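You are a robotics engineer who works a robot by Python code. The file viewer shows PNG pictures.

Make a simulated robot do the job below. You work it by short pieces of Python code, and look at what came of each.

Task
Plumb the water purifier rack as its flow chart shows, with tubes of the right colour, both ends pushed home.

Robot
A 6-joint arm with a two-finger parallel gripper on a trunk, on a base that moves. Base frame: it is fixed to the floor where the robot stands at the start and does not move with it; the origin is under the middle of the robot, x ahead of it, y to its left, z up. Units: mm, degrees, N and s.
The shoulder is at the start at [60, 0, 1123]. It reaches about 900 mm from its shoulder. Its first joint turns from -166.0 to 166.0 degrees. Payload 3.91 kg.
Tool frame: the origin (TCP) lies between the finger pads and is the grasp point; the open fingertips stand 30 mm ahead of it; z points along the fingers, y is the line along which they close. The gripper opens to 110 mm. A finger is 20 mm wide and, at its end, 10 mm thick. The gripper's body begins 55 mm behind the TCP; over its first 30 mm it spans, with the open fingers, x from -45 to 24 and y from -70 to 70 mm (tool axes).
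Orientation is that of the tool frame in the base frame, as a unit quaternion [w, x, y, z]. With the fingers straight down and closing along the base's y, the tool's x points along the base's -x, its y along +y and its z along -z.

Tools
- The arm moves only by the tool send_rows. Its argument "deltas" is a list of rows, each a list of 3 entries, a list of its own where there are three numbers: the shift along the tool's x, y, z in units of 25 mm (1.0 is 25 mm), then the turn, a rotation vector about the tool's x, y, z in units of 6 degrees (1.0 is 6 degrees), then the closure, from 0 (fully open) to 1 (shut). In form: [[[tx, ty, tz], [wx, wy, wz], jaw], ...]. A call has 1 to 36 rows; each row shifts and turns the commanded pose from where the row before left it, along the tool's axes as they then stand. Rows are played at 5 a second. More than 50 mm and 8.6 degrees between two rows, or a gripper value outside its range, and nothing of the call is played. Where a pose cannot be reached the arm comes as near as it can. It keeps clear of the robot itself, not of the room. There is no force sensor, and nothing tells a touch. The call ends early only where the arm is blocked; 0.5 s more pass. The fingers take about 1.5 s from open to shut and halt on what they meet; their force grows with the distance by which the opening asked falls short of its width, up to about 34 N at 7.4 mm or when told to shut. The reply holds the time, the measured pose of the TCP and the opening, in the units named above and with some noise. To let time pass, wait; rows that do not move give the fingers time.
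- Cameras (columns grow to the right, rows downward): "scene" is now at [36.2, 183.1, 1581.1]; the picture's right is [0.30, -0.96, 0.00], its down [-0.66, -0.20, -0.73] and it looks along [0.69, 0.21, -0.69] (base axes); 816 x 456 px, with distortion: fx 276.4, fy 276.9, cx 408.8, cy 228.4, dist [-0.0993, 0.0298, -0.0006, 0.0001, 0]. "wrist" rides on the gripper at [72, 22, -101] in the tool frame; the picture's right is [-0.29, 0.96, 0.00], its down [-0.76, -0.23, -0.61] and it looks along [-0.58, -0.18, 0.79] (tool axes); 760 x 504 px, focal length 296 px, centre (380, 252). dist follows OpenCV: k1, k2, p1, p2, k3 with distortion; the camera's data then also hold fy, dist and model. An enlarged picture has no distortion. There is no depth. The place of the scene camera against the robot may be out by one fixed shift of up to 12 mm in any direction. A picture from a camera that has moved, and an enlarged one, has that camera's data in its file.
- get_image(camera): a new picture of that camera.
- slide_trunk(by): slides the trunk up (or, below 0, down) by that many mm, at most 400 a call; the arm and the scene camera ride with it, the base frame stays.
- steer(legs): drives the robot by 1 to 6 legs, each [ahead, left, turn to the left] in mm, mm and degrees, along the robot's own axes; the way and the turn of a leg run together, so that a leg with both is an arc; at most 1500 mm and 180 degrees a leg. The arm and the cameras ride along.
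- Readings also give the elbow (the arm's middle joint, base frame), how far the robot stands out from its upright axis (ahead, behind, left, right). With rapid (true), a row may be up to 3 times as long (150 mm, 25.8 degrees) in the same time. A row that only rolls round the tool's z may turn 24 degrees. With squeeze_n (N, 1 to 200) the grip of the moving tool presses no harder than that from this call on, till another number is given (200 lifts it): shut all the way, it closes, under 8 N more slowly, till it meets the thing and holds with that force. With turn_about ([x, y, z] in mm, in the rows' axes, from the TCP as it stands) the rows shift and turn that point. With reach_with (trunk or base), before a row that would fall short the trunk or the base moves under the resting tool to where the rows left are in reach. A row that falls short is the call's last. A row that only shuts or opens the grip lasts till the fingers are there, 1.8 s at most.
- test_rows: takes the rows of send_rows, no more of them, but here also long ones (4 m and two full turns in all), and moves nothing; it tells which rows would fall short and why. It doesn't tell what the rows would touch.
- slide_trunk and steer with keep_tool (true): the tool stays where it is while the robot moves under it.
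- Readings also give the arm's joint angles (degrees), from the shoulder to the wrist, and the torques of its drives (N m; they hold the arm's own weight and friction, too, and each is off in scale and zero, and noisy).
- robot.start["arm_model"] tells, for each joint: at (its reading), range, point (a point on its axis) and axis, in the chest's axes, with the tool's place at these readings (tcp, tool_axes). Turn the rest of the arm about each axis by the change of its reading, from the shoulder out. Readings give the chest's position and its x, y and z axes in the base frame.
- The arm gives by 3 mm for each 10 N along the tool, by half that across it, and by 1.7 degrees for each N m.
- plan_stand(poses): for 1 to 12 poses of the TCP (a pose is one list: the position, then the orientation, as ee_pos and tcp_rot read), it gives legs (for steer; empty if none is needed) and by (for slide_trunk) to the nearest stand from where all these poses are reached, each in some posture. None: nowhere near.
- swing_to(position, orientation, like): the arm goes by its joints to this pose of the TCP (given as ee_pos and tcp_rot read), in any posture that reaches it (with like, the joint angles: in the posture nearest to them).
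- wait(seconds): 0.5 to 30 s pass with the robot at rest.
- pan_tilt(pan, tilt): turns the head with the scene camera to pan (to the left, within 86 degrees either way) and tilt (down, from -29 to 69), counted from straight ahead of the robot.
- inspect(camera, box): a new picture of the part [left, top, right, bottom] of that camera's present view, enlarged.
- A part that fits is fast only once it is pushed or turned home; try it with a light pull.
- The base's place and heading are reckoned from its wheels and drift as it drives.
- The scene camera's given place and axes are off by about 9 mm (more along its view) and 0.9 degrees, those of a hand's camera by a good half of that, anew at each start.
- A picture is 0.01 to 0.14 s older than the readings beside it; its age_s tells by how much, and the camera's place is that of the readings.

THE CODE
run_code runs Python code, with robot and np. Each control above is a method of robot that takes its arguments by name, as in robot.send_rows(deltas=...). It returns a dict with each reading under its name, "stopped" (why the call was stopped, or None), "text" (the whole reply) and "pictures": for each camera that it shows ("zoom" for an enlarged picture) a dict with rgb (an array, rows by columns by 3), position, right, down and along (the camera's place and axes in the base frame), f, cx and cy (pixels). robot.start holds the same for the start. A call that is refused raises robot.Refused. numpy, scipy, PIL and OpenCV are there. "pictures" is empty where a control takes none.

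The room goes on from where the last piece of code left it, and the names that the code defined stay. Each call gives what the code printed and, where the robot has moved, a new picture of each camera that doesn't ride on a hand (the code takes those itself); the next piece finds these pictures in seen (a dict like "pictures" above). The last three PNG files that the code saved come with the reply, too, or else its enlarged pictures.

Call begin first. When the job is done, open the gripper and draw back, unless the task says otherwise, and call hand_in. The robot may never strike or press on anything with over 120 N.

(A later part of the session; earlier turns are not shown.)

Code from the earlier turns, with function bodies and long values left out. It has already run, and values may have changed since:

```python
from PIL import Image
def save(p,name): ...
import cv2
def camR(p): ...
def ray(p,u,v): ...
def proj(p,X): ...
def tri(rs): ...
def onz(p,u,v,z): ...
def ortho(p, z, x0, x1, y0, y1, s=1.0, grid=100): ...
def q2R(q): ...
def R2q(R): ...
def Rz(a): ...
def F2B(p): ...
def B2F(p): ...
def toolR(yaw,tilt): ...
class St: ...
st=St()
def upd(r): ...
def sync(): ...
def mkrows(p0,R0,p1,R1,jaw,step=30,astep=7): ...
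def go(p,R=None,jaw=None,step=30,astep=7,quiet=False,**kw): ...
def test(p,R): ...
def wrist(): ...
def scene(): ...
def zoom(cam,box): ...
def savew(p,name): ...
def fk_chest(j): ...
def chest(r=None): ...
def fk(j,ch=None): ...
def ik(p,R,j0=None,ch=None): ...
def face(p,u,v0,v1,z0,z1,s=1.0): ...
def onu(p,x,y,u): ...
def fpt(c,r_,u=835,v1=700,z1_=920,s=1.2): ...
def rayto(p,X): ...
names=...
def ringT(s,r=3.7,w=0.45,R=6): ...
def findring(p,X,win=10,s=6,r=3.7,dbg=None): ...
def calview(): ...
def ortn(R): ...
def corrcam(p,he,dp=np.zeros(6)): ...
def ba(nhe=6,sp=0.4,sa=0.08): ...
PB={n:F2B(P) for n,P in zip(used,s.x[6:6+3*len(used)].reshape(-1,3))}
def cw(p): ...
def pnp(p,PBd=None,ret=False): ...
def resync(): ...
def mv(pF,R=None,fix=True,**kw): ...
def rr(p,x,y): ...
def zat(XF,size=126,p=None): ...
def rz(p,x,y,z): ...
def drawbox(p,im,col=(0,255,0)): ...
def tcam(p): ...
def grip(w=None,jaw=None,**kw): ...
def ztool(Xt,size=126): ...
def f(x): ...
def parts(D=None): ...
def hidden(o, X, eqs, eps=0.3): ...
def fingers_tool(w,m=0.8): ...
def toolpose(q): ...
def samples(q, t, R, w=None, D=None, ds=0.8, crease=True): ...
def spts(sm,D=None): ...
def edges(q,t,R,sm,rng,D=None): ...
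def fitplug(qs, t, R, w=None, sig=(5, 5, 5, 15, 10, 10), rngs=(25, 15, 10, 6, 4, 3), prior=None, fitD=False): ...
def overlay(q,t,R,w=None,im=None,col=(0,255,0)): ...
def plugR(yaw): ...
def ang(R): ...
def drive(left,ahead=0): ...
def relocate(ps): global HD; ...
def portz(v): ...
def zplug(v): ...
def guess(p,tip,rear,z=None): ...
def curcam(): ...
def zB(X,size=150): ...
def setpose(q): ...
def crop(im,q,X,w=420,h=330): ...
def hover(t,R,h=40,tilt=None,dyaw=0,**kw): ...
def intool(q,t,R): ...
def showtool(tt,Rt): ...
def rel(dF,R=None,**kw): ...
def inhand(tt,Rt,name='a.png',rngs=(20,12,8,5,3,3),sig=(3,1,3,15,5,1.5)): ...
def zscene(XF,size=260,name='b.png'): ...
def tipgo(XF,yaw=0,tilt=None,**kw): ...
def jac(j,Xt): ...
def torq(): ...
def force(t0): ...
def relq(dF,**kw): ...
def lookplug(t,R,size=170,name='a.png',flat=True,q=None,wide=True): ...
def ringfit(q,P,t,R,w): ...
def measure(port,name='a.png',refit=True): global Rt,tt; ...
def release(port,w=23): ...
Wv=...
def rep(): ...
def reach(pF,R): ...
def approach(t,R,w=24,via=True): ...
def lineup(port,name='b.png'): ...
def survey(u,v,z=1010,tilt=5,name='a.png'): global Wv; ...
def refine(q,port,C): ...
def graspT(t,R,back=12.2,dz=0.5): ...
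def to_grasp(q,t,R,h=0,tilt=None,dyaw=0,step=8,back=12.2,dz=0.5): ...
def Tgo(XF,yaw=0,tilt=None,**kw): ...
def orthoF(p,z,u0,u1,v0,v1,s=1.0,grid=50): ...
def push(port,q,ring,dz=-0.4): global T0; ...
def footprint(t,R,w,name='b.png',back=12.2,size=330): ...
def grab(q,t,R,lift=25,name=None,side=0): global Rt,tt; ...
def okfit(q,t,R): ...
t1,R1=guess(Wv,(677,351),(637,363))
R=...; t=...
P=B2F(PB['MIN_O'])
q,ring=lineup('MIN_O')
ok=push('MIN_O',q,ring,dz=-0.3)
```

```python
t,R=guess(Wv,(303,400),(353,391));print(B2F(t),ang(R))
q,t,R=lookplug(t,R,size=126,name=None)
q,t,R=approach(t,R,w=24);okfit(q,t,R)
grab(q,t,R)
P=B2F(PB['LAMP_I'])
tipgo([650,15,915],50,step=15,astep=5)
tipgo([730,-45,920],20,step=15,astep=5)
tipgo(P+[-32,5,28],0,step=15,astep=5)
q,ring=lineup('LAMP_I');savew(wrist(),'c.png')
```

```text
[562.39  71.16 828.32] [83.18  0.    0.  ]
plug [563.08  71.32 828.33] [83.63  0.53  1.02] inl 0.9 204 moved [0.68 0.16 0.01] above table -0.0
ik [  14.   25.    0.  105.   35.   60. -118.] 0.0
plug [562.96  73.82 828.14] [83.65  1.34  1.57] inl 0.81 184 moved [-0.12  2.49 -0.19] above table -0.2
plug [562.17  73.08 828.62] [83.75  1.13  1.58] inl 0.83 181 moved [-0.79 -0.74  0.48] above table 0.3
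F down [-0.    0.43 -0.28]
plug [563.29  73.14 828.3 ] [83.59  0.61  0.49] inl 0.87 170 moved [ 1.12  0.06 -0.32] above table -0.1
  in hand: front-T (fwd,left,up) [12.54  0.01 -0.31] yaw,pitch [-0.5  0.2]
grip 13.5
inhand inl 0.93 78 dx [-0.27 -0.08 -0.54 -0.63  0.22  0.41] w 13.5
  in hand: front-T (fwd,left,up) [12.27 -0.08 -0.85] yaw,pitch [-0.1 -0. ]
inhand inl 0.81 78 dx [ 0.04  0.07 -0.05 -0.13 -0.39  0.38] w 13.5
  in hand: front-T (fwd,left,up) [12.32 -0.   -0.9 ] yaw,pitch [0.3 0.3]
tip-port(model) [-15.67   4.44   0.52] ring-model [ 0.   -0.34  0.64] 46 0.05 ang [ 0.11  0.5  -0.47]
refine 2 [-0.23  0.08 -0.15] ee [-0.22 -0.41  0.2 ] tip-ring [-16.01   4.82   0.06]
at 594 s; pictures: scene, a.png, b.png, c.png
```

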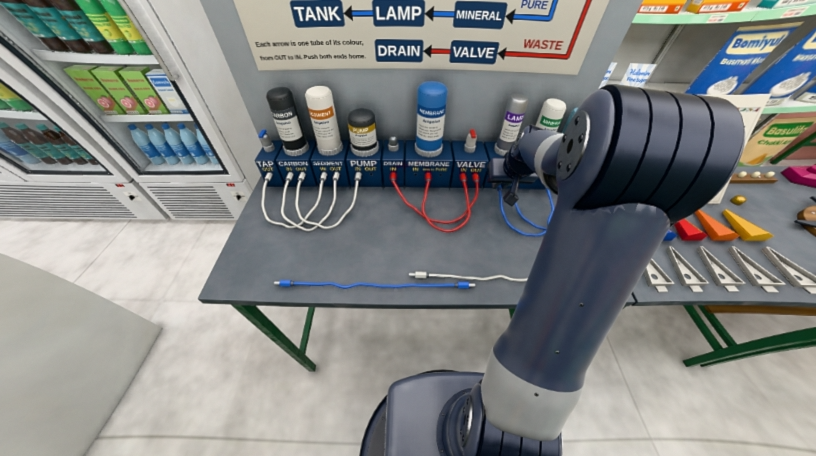

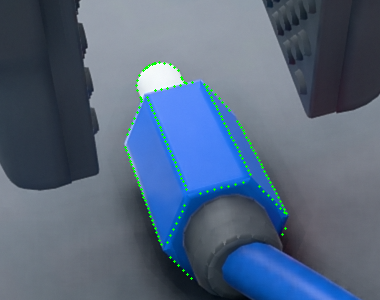

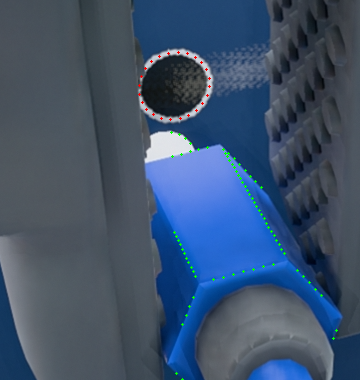

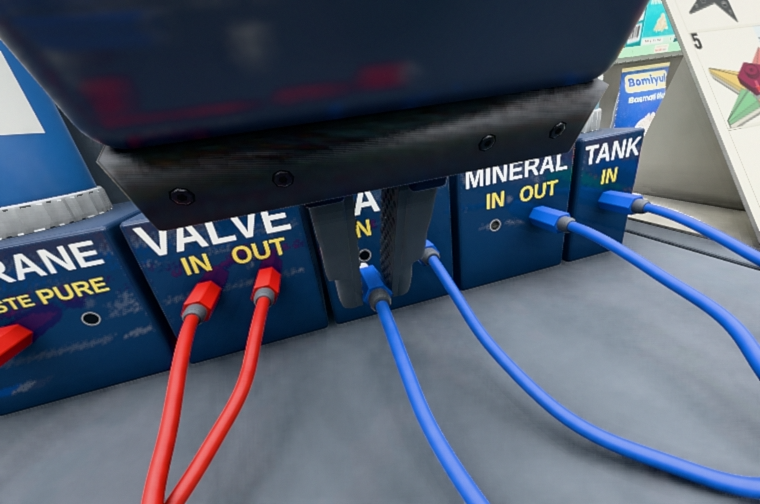

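```python
ok=push('LAMP_I',q,ring,dz=-0.3);print(ok)
if ok:
    release('LAMP_I');survey(530,120,1000,0,'c.png')
    q,t,R=lookplug(F2B([497,150,828.5]),plugR(90),size=140,name=None)
    q,t,R=approach(t,R,w=22);footprint(t,R,22)
```

```text
push [(1, -0.8), (5, -0.5), (8, 2.1), (10, 3.2), (12, 3.1), (14, 5.0), (16, 7.5), (18, 9.7), (20, 9.7), (22, 9.9), (23.5, 13.1), (25.0, 14.7), (26.5, 19.4)] [19.37  0.12  0.74] depth 18.2 detent True
pull [-6.07 -0.05  4.13] rest [ 1.6  -2.1   3.77]
True
plug [498.57 148.6  828.58] [88.12  0.16  3.42] inl 0.89 196 moved [ 1.57 -1.4   0.08] above table 0.4
ik [   2.   17.    0.  116.   38.   54. -116.] 0.0
plug [496.79 152.11 828.54] [88.31  1.26  1.52] inl 0.83 183 moved [-1.78  3.51 -0.03] above table 0.4
plug [496.9  154.42 828.53] [88.26  0.98  0.4 ] inl 0.89 180 moved [ 0.11  2.31 -0.02] above table 0.4
at 616 s; pictures: scene, c.png, a.png, b.png
```

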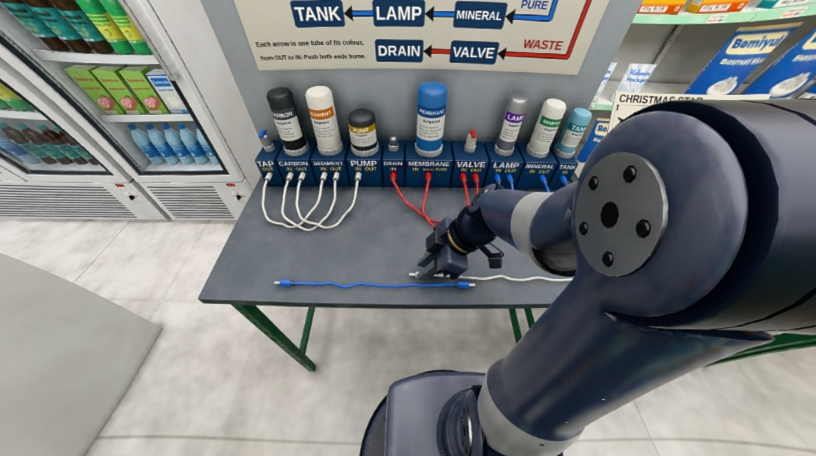

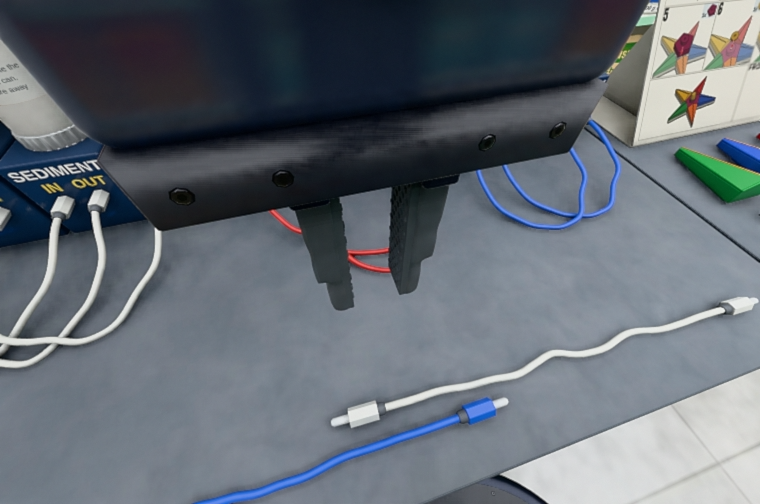

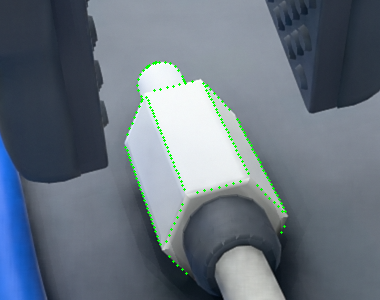

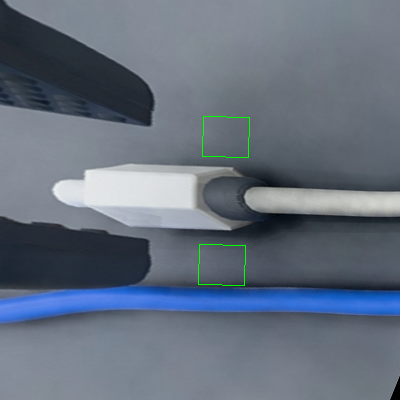

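```python
okfit(q,t,R);grab(q,t,R,side=-1.5)
P=B2F(PB['PUMP_O'])
tipgo([560,215,895],80,step=15,astep=5)
tipgo([640,280,925],70,step=15,astep=5)
tipgo([720,300,930],50,step=15,astep=5)
tipgo(P+[-32,3,35],0,step=15,astep=5)
q,ring=lineup('PUMP_O');savew(wrist(),'c.png')
```

```text
F down [ 0.21  1.   -1.43]
plug [497.7  152.66 829.25] [88.15  0.76  0.41] inl 0.84 157 moved [ 0.8  -1.76  0.72] above table 1.1
  in hand: front-T (fwd,left,up) [12.23  1.29 -0.22] yaw,pitch [-0.   0.8]
grip 13.5
inhand inl 0.83 77 dx [ 0.24 -0.27  0.37 -1.49 -0.8   0.18] w 13.5
  in hand: front-T (fwd,left,up) [12.47 -0.27  0.15] yaw,pitch [0.2 1.6]
inhand inl 0.82 78 dx [ 0.14  0.12 -0.14  0.38  0.08  0.31] w 13.5
  in hand: front-T (fwd,left,up) [12.61 -0.15  0.02] yaw,pitch [0.5 1.5]
tip-port(model) [-14.76   7.31  -1.5 ] ring-model [0.  0.2 0.2] 65 0.06 ang [ 0.72  1.13 -0.78]
refine 2 [-0.1  -0.49  0.13] ee [-1.65 -0.44  2.1 ] tip-ring [-14.94   7.1   -1.62]
at 629 s; pictures: scene, b.png, c.png
```

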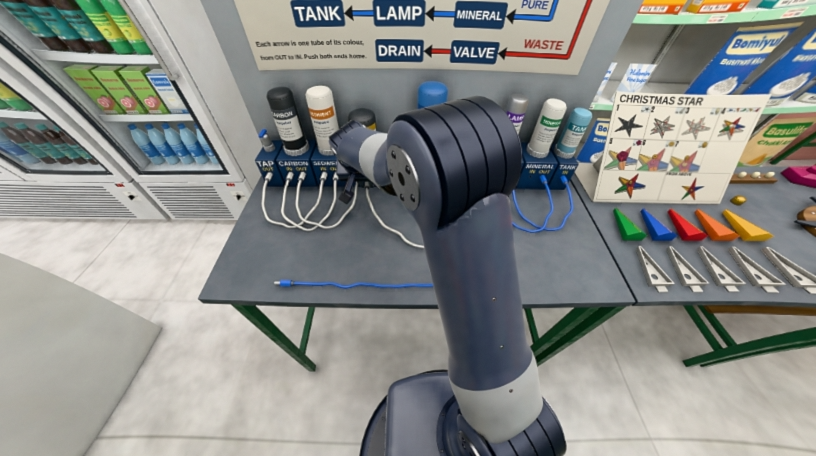

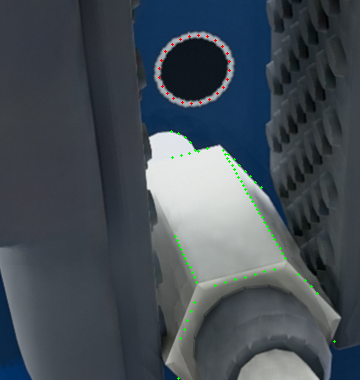

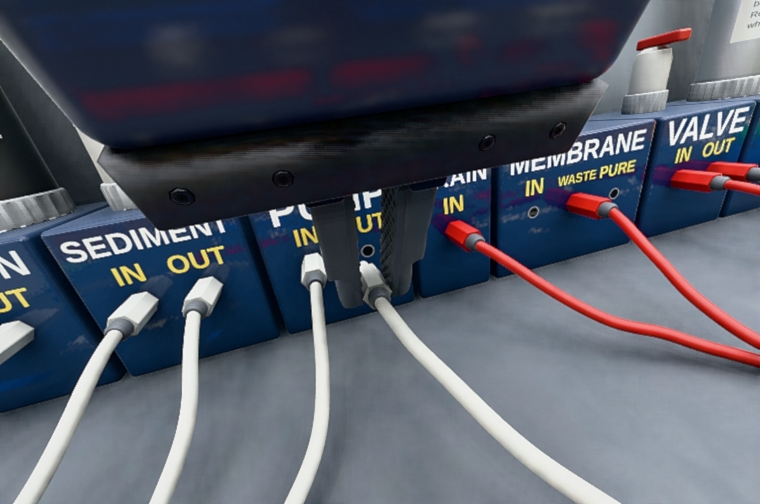

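```python
ok=push('PUMP_O',q,ring,dz=-0.3);print(ok)
if ok: release('PUMP_O');survey(570,90,1010,0)
```

```text
push [(1, 0.2), (5, 1.3), (8, 4.1), (10, 3.3), (12, 4.9), (14, 7.1), (16, 11.5), (18, 13.2), (20, 11.0), (22, 14.0), (23.5, 16.4), (25.0, 21.4)] [21.41 -2.93  2.02] depth 15.8 detent True
pull [-5.92 -3.93  2.72] rest [ 2.4  -3.05  1.37]
True
at 643 s; pictures: scene, a.png
```

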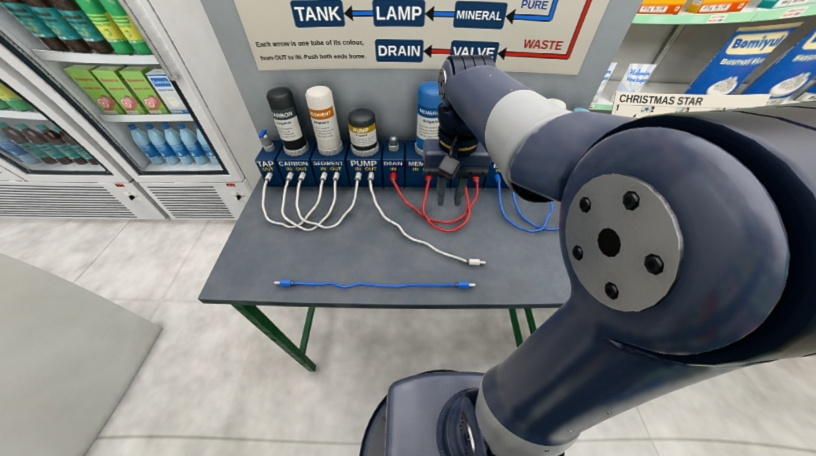

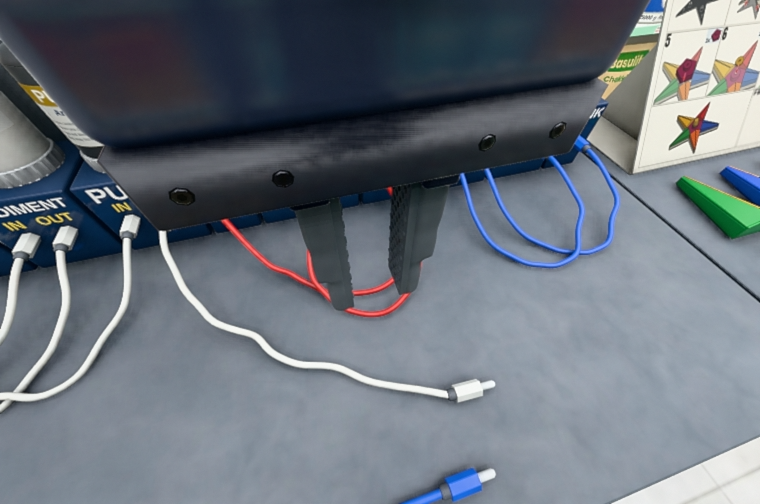

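```python
t,R=guess(Wv,(495,383),(451,394));print(B2F(t),ang(R))
q,t,R=lookplug(t,R,size=126,name=None)
q,t,R=approach(t,R,w=24);okfit(q,t,R)
grab(q,t,R)
P=B2F(PB['MEM_I'])
tipgo([600,30,915],-65,step=15,astep=5)
tipgo([715,105,925],-25,step=15,astep=5)
tipgo(P+[-32,4,32],0,step=15,astep=5)
q,ring=lineup('MEM_I');savew(wrist(),'c.png')
```

```text
[531.98  -2.08 828.55] [-93.64   0.     0.  ]
plug [532.73  -0.65 828.51] [-93.31   1.53  -2.38] inl 0.86 200 moved [ 0.75  1.43 -0.05] above table -0.0
ik [-16.  25.   0. 105. -32.  64. 127.] 0.0
plug [529.98  -1.39 827.84] [-93.11   0.77   1.2 ] inl 0.78 185 moved [-2.75 -0.74 -0.67] above table -0.7
plug [529.94  -1.7  827.45] [-93.12   0.81   0.49] inl 0.77 179 moved [-0.04 -0.31 -0.39] above table -1.1
F down [-0.2   0.46  0.34]
plug [530.25  -2.11 828.46] [-93.06   0.79   0.24] inl 0.77 171 moved [ 0.31 -0.4   1.02] above table -0.1
  in hand: front-T (fwd,left,up) [13.38 -0.06 -1.2 ] yaw,pitch [0.1 1.1]
grip 13.7
inhand inl 0.86 75 dx [ 0.04 -0.21  0.63 -0.18  0.24 -0.38] w 13.7
  in hand: front-T (fwd,left,up) [13.4  -0.21 -0.58] yaw,pitch [-0.3  0.9]
inhand inl 0.82 76 dx [-0.23 -0.07  0.07 -0.1  -0.03 -0.33] w 13.7
  in hand: front-T (fwd,left,up) [13.17 -0.28 -0.51] yaw,pitch [-0.6  0.9]
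tip-port(model) [-14.48   6.01  -0.52] ring-model [ 0.   -0.18  1.84] 59 0.05 ang [-0.78  1.07  0.06]
refine 2 [-0.06  0.14 -0.77] ee [-0.59  1.31  0.36] tip-ring [-14.9    6.23  -2.12]
at 661 s; pictures: scene, a.png, b.png, c.png
```

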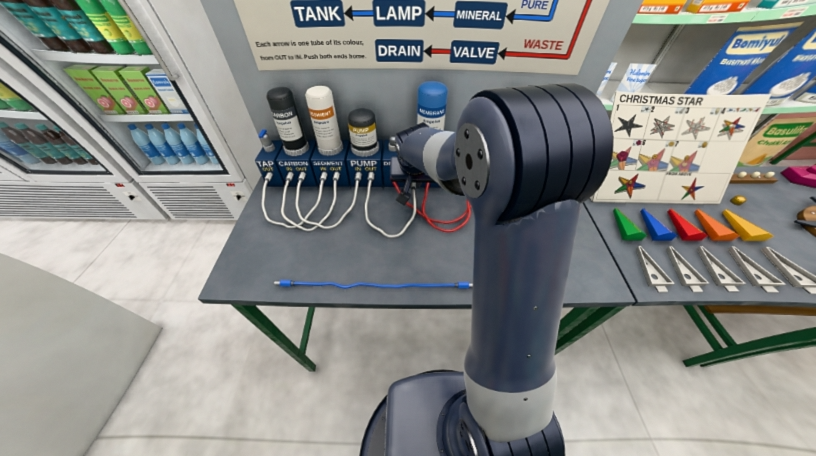

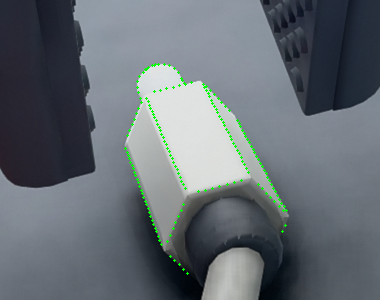

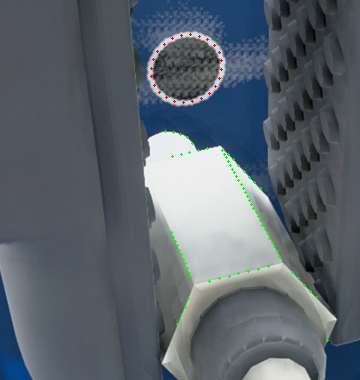

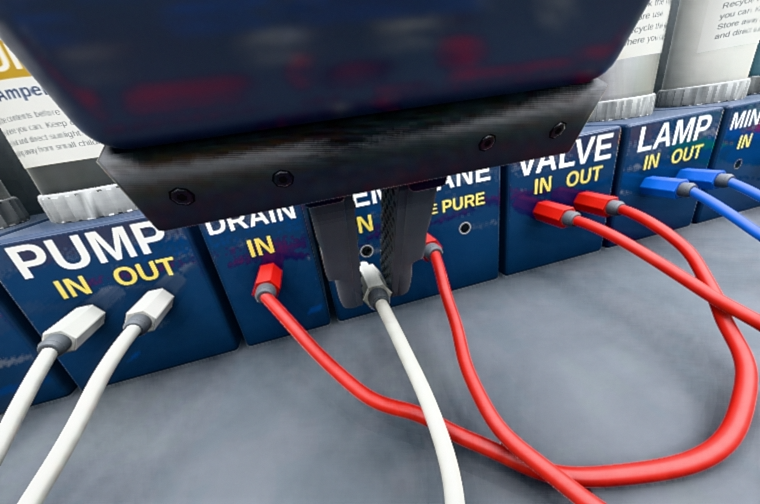

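```python
t1,R1=guess(Wv,(495,473),(443,492));print(B2F(t1),ang(R1))
ok=push('MEM_I',q,ring,dz=-0.7);print(ok)
if ok:
    release('MEM_I');survey(520,60,1000,0,'c.png')
    q,t,R=lookplug(t1,R1,size=140,name=None)
    q,t,R=approach(t,R,w=24)
```

```text
[471.81  31.85 828.53] [-90.99   0.     0.  ]
push [(1, 0.8), (5, 1.2), (8, 3.7), (10, 4.2), (12, 3.6), (14, 6.6), (16, 9.5), (18, 12.5), (20, 9.8), (22, 13.2), (23.5, 15.5), (25.0, 17.8)] [17.83  1.47 -2.17] depth 17.3 detent True
pull [-5.61 -0.84  2.  ] rest [1.9  1.43 0.81]
True
plug [472.81  32.33 828.53] [-89.84   1.1   -1.16] inl 0.92 201 moved [1.   0.48 0.01] above table 0.1
ik [-25.  18.   0. 115. -30.  64. 133.] 0.0
plug [471.92  31.55 827.85] [-89.7    0.67   2.87] inl 0.86 185 moved [-0.89 -0.78 -0.68] above table -0.6
plug [469.8   31.34 828.07] [-89.76   0.72   2.57] inl 0.79 181 moved [-2.11 -0.21  0.22] above table -0.4
at 682 s; pictures: scene, c.png, a.png
```

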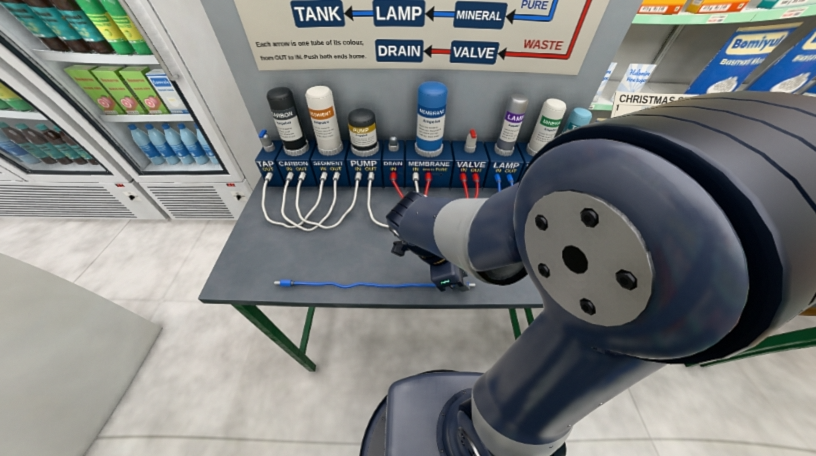

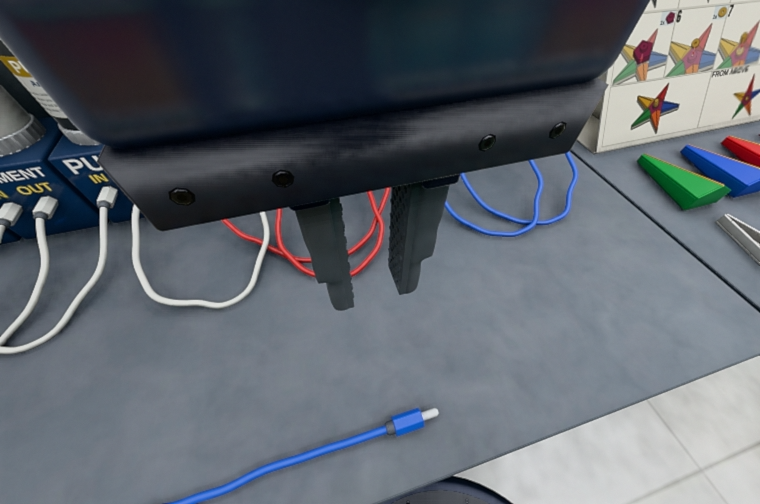

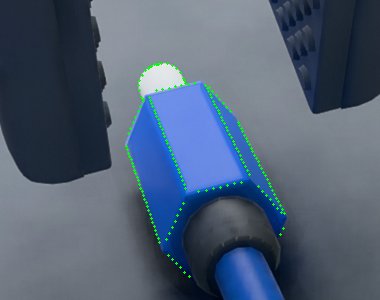

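```python
okfit(q,t,R);grab(q,t,R)
P=B2F(PB['MIN_I'])
tipgo([560,-70,890],-80,step=15,astep=5)
tipgo([640,-175,925],-70,step=15,astep=5)
tipgo([720,-205,935],-50,step=15,astep=5)
tipgo(P+[-32,5,35],0,step=15,astep=5)
q,ring=lineup('MIN_I');savew(wrist(),'c.png')
```

```text
F down [ 0.1  -0.62 -0.36]
plug [470.23  32.74 828.45] [-89.85   0.53   1.19] inl 0.8 170 moved [0.43 1.4  0.38] above table -0.0
  in hand: front-T (fwd,left,up) [10.88 -0.96 -0.62] yaw,pitch [-0.1  0.7]
grip 13.5
inhand inl 0.79 85 dx [ 0.06 -0.04  0.01 -0.9   0.63  0.18] w 13.5
  in hand: front-T (fwd,left,up) [10.94 -0.04 -0.61] yaw,pitch [0.1 0.1]
inhand inl 0.88 90 dx [-0.27 -0.13  0.03 -0.44 -0.62 -0.28] w 13.5
  in hand: front-T (fwd,left,up) [10.67 -0.17 -0.58] yaw,pitch [-0.2  0.7]
tip-port(model) [-13.79   4.52  -1.77] ring-model [ 0.   -1.17  0.03] 57 0.05 ang [-0.18  0.82 -0.07]
refine 1 [0.14 0.54 0.07] ee [0.49 0.26 0.81] tip-ring [-13.66   5.63  -1.86]
at 696 s; pictures: scene, b.png, c.png
```

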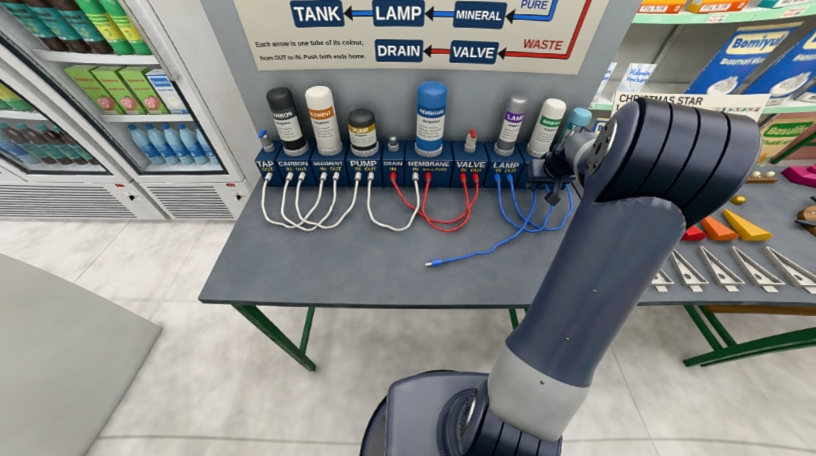

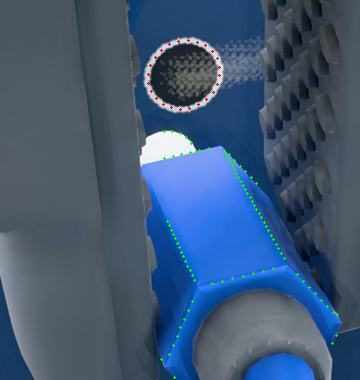

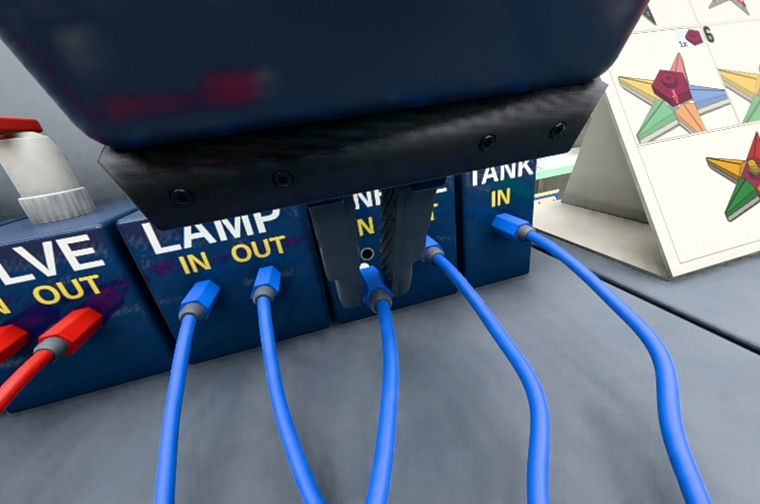

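```python
ok=push('MIN_I',q,ring,dz=-0.5);print(ok)
if ok: release('MIN_I');survey(560,40,1010,0)
```

```text
push [(1, -0.9), (5, -0.5), (8, 2.2), (10, 3.6), (12, 2.9), (14, 4.6), (16, 7.4), (18, 10.4), (20, 9.8), (22, 9.3), (23.5, 13.1), (25.0, 17.4), (26.5, 20.1)] [20.09 -1.13  1.76] depth 17.9 detent True
pull [-6.43 -0.02  2.83] rest [ 0.66 -0.35  1.43]
True
at 712 s; pictures: scene, a.png
```

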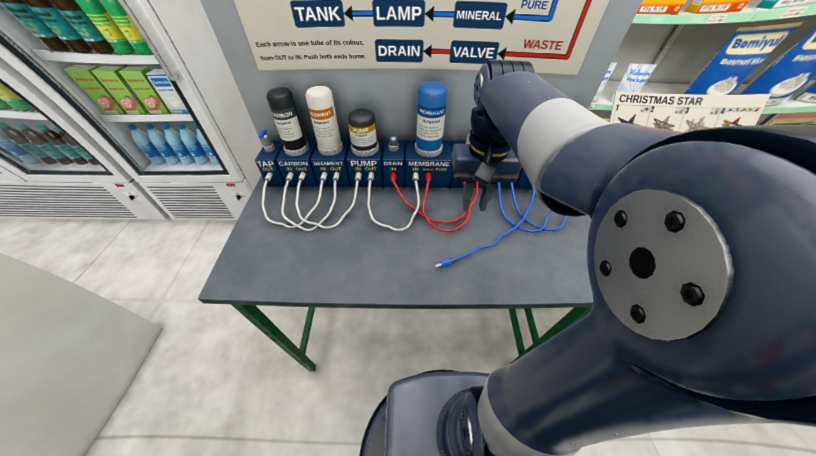

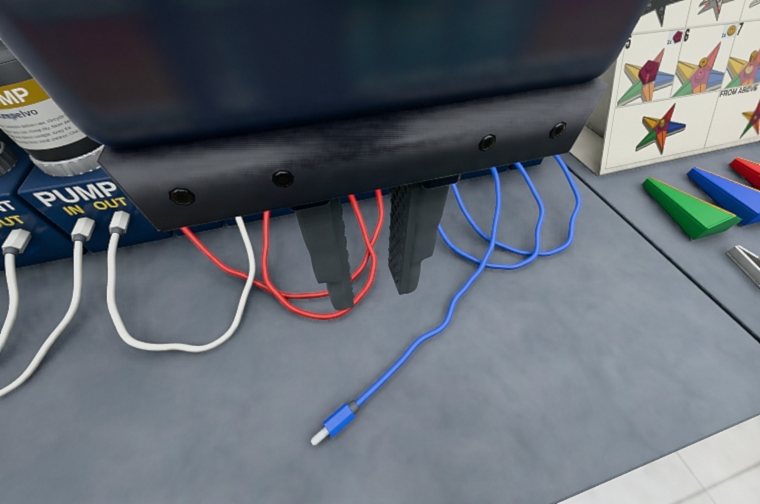

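```python
t,R=guess(Wv,(312,444),(353,406));print(B2F(t),ang(R))
q,t,R=lookplug(t,R,size=126,name=None)
q,t,R=approach(t,R,w=24);okfit(q,t,R)
grab(q,t,R)
P=B2F(PB['MEM_P'])
tipgo([580,85,910],95,step=15,astep=5)
tipgo([665,85,930],60,step=15,astep=5)
tipgo([735,80,930],25,step=15,astep=5)
tipgo(P+[-32,3,35],0,step=15,astep=5)
q,ring=lineup('MEM_P');savew(wrist(),'c.png')
```

```text
[526.66  89.74 828.26] [114.69   0.     0.  ]
plug [527.58  89.84 828.73] [112.93   0.21   3.23] inl 0.89 196 moved [0.91 0.1  0.47] above table 0.4
ik [   9.   28.    0.  100.   27.   71. -135.] 0.0
plug [524.27  91.98 827.92] [113.     1.26   3.25] inl 0.86 184 moved [-3.3   2.14 -0.81] above table -0.4
plug [525.74  92.69 828.09] [113.18   1.53   2.33] inl 0.88 182 moved [1.46 0.71 0.18] above table -0.2
F down [-0.37  0.69 -1.23]
plug [523.99  94.23 828.89] [112.9    0.73   0.1 ] inl 0.8 166 moved [-1.74  1.54  0.8 ] above table 0.6
  in hand: front-T (fwd,left,up) [13.7   0.49 -0.06] yaw,pitch [-0.3  0.6]
grip 13.6
inhand inl 0.6 59 dx [ 0.81 -0.11  0.53 -9.13 -0.37 -0.26] w 13.6
  in hand: front-T (fwd,left,up) [14.5  -0.12  0.47] yaw,pitch [-0.5  1. ]
inhand inl 0.71 66 dx [-0.43 -0.01 -0.03  2.77 -0.25  0.67] w 13.6
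  in hand: front-T (fwd,left,up) [14.06 -0.13  0.44] yaw,pitch [0.2 1.2]
tip-port(model) [-17.14   7.16  -0.01] ring-model [ 0.   -0.32  1.  ] 65 0.05 ang [ 0.64  1.17 -6.29]
refine 1 [-0.06  0.08 -0.44] ee [ 0.24 -0.46 -0.37] tip-ring [-17.36   7.5   -0.87]
at 733 s; pictures: scene, a.png, b.png, c.png
```

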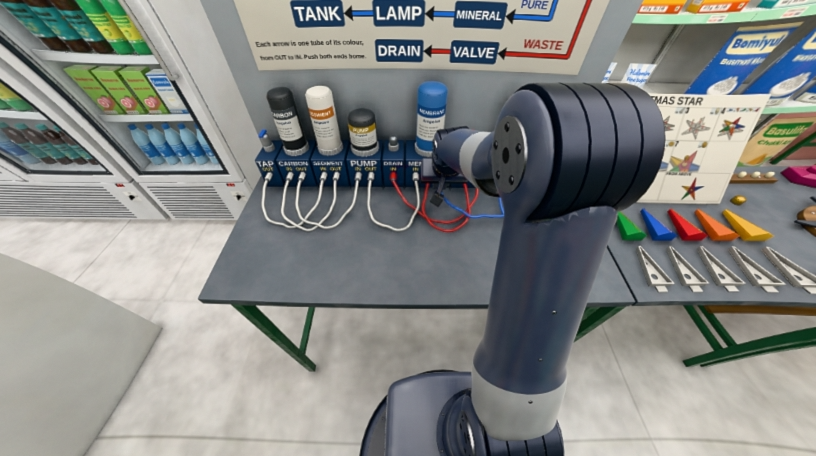

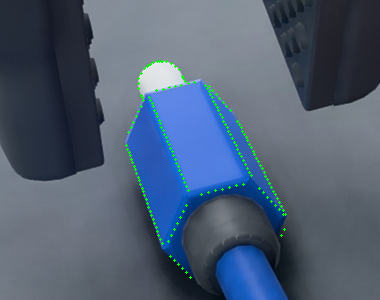

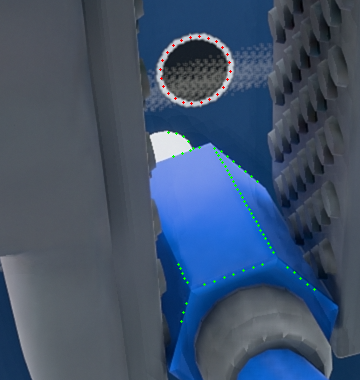

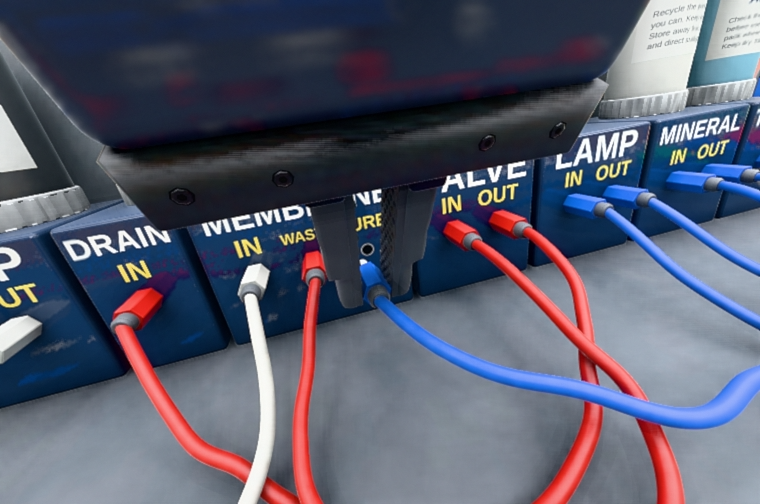

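```python
ok=push('MEM_P',q,ring,dz=-0.5);print(ok)
if ok:
    release('MEM_P');survey(640,60,1000,25)
```

```text
push [(1, -0.1), (5, -0.0), (8, 3.3), (10, 3.2), (12, 3.0), (14, 5.8), (16, 8.6), (18, 10.7), (20, 9.5), (22, 11.0), (23.5, 14.9), (25.0, 17.5)] [17.54 -1.59 -1.06] depth 17.5 detent True
pull [-6.37 -1.76  3.76] rest [ 0.77 -1.94  1.55]
True
at 750 s; pictures: scene, a.png
```

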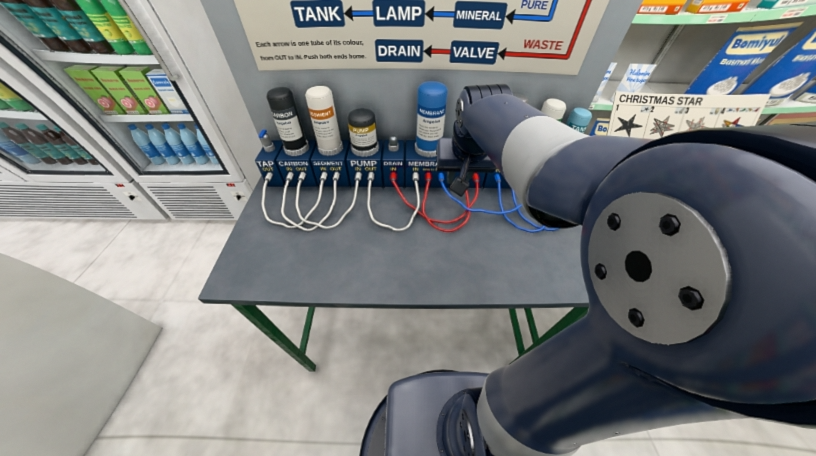

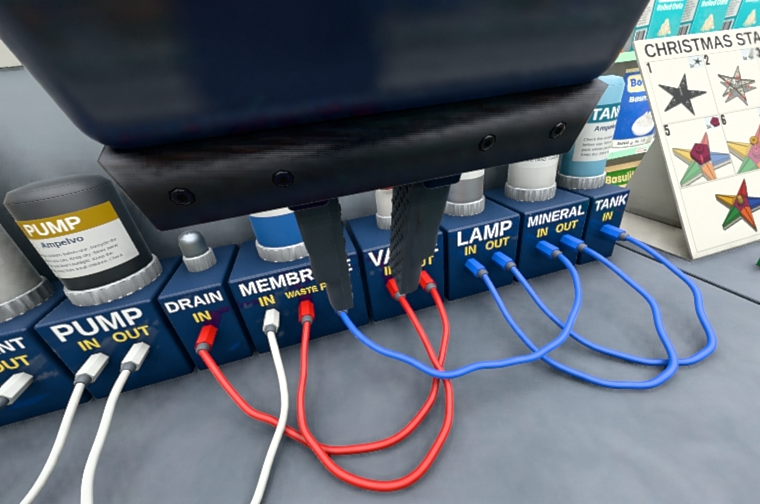

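```python
CHK={}
def check(group):
    v=np.mean([B2F(PB[n])[1] for n in group])
    p_=[722,v+10,945];Rg=toolR(-90,5);j,e=reach(p_,Rg);assert e<1,(j,e)
    mv(p_,Rg,step=25)
    for n in group:
        X=PB[n]-F2B([10,0,0]);q=zB(X,126)
        CHK[n]=(q,cv2.resize(crop(q['rgb'],q,X,400,300),(280,210),interpolation=cv2.INTER_AREA).copy())
        cv2.putText(CHK[n][1],n,(4,16),0,0.55,(255,255,0),2)
def sheet(ns,name):
    ims=[CHK[n][1] for n in ns]
    while len(ims)%3: ims.append(np.zeros_like(ims[0]))
    Image.fromarray(np.vstack([np.hstack(ims[i:i+3]) for i in range(0,len(ims),3)])).save(name)
mv([650,60,980],toolR(-90,5))
for g in (['MEM_W','MEM_P'],['VAL_I','VAL_O'],['LAMP_I','LAMP_O'],['MIN_I','MIN_O'],['TANK_I']): check(g)
sheet(names[9:],'a.png')
```

```text
at 760 s; pictures: scene, a.png
```

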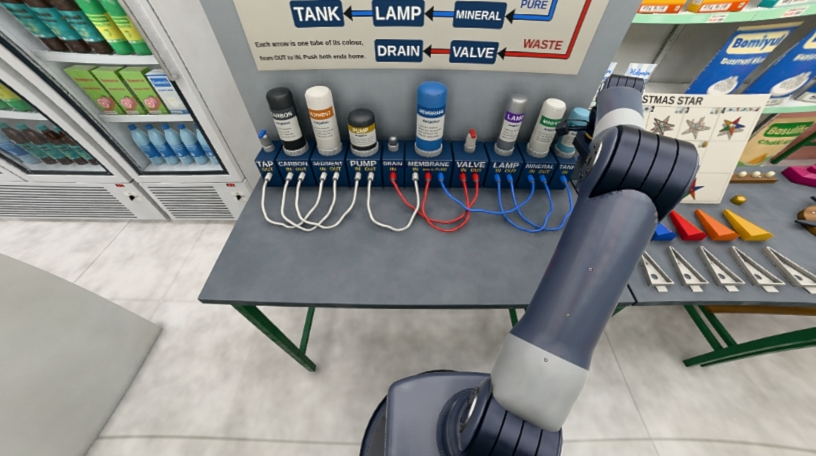

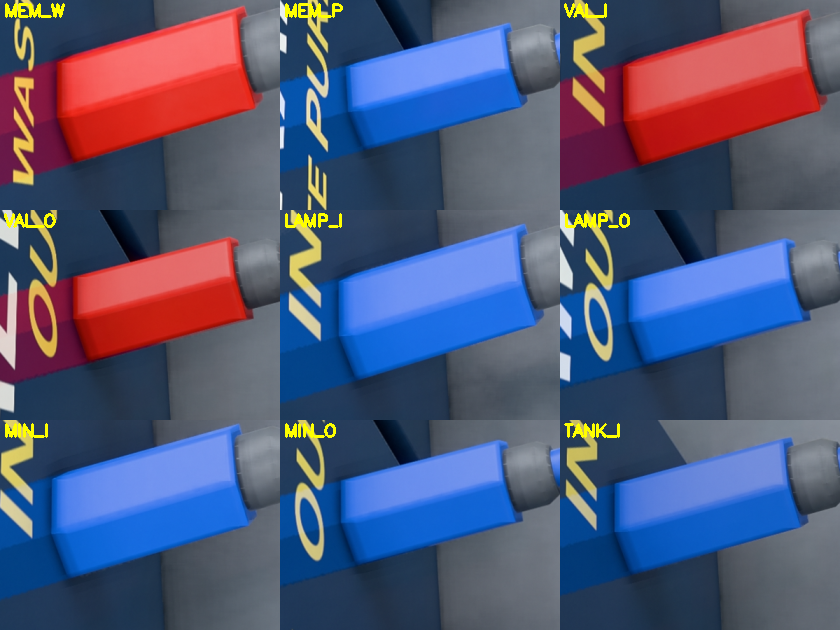

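```python
mv([700,-100,985],toolR(-90,5))
mv([620,40,1000],toolR(-90,5))
drive(320)
for g in (['MEM_I'],['DRAIN_I'],['PUMP_I','PUMP_O'],['SED_I','SED_O'],['CARB_I','CARB_O'],['TAP_O']):
    if g==['MEM_I']: mv([680,200,985],toolR(-90,5))
    check(g)
sheet(names[:9],'a.png')
```

```text
base [-51.5, 373.1, 28.4] chest F [132.7  352.08 925.7 ] None
at 777 s; pictures: scene, a.png
```

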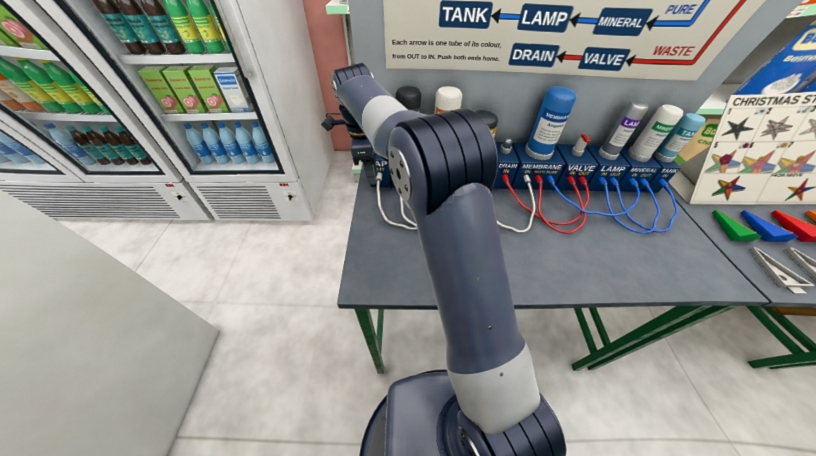

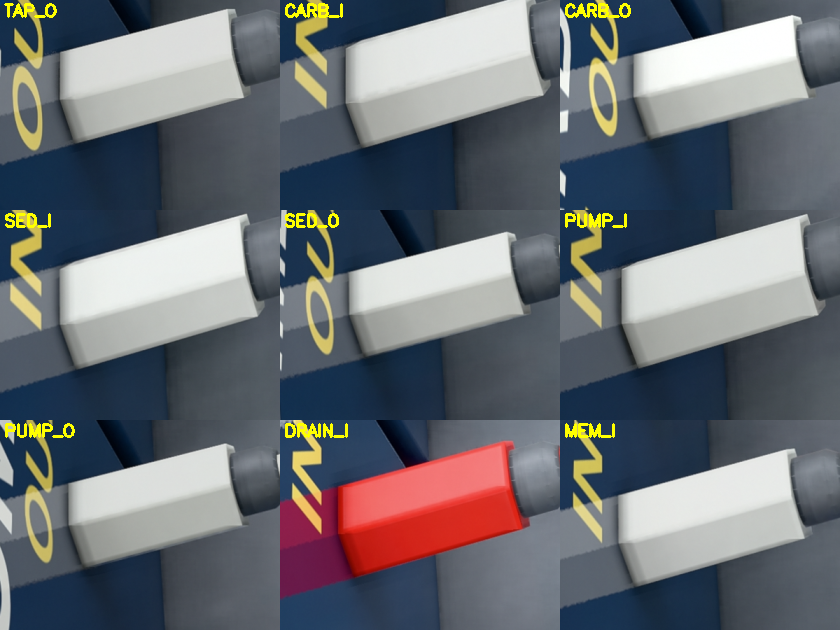

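```python
mv([640,520,1020],toolR(-60,5))
mv([520,330,1100],toolR(0,0))
grip(jaw=0.0)
drive(-190)
mv([470,-20,1120],toolR(0,0))
upd(robot.wait(seconds=3));print(st.r['gripper_width'],B2F(st.p))
zscene([740,400,860],170,'a.png');zscene([740,130,860],170,'b.png');zscene([740,-110,860],170,'c.png')
```

```text
base [41.0, 201.0, 28.5] chest F [133.25 159.84 924.8 ] None
110.2 [ 469.81  -19.61 1120.3 ]
at 790 s; pictures: scene, a.png, b.png, c.png
```

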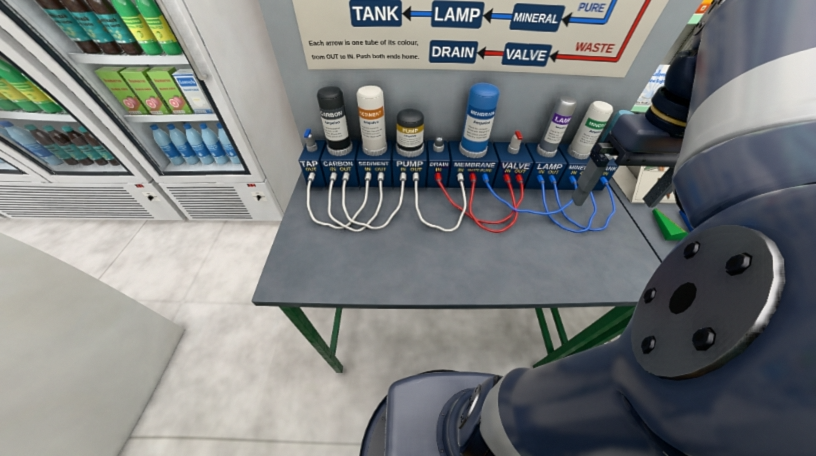

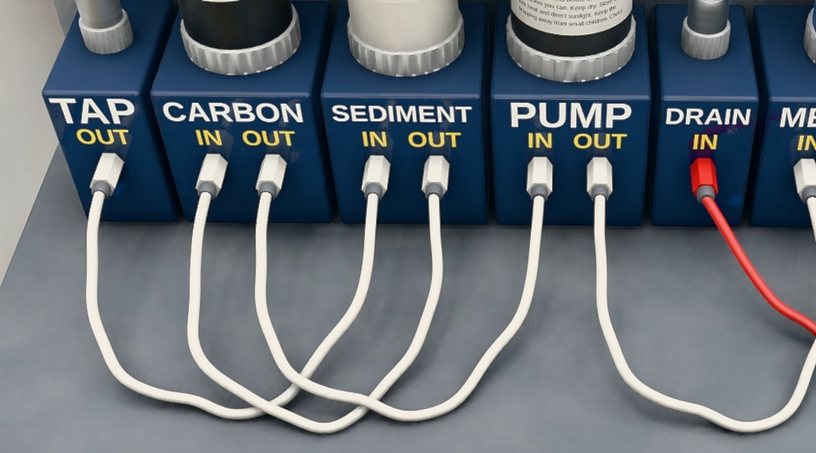

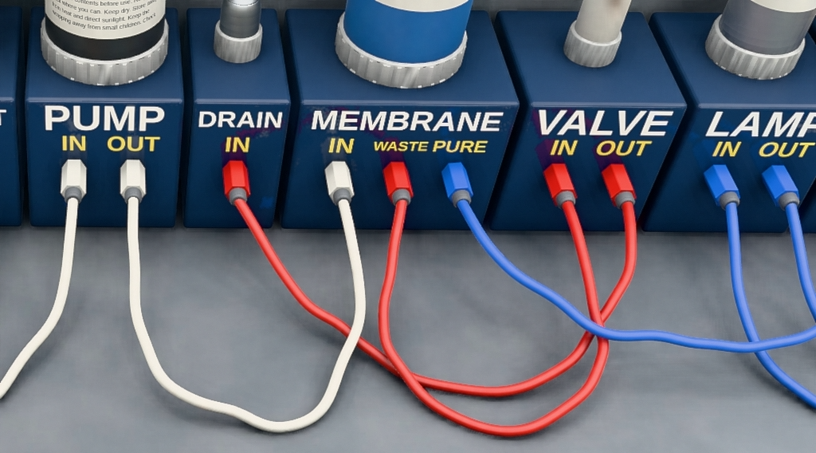

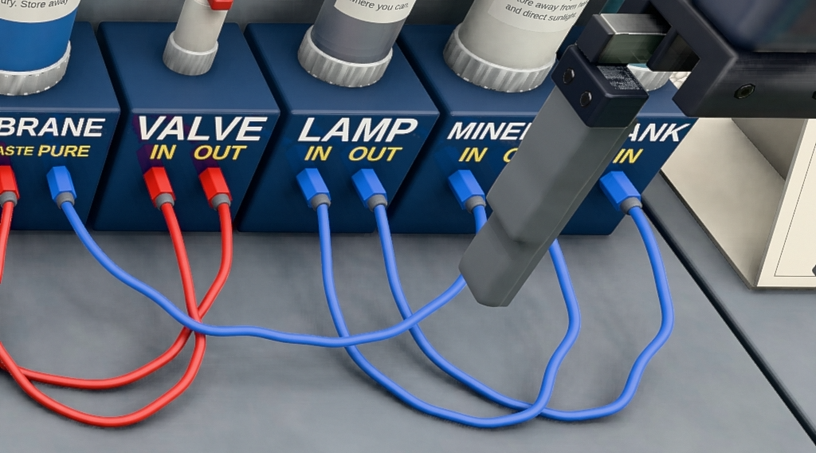

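Request:
hand_in()

```text
Handed in.
```

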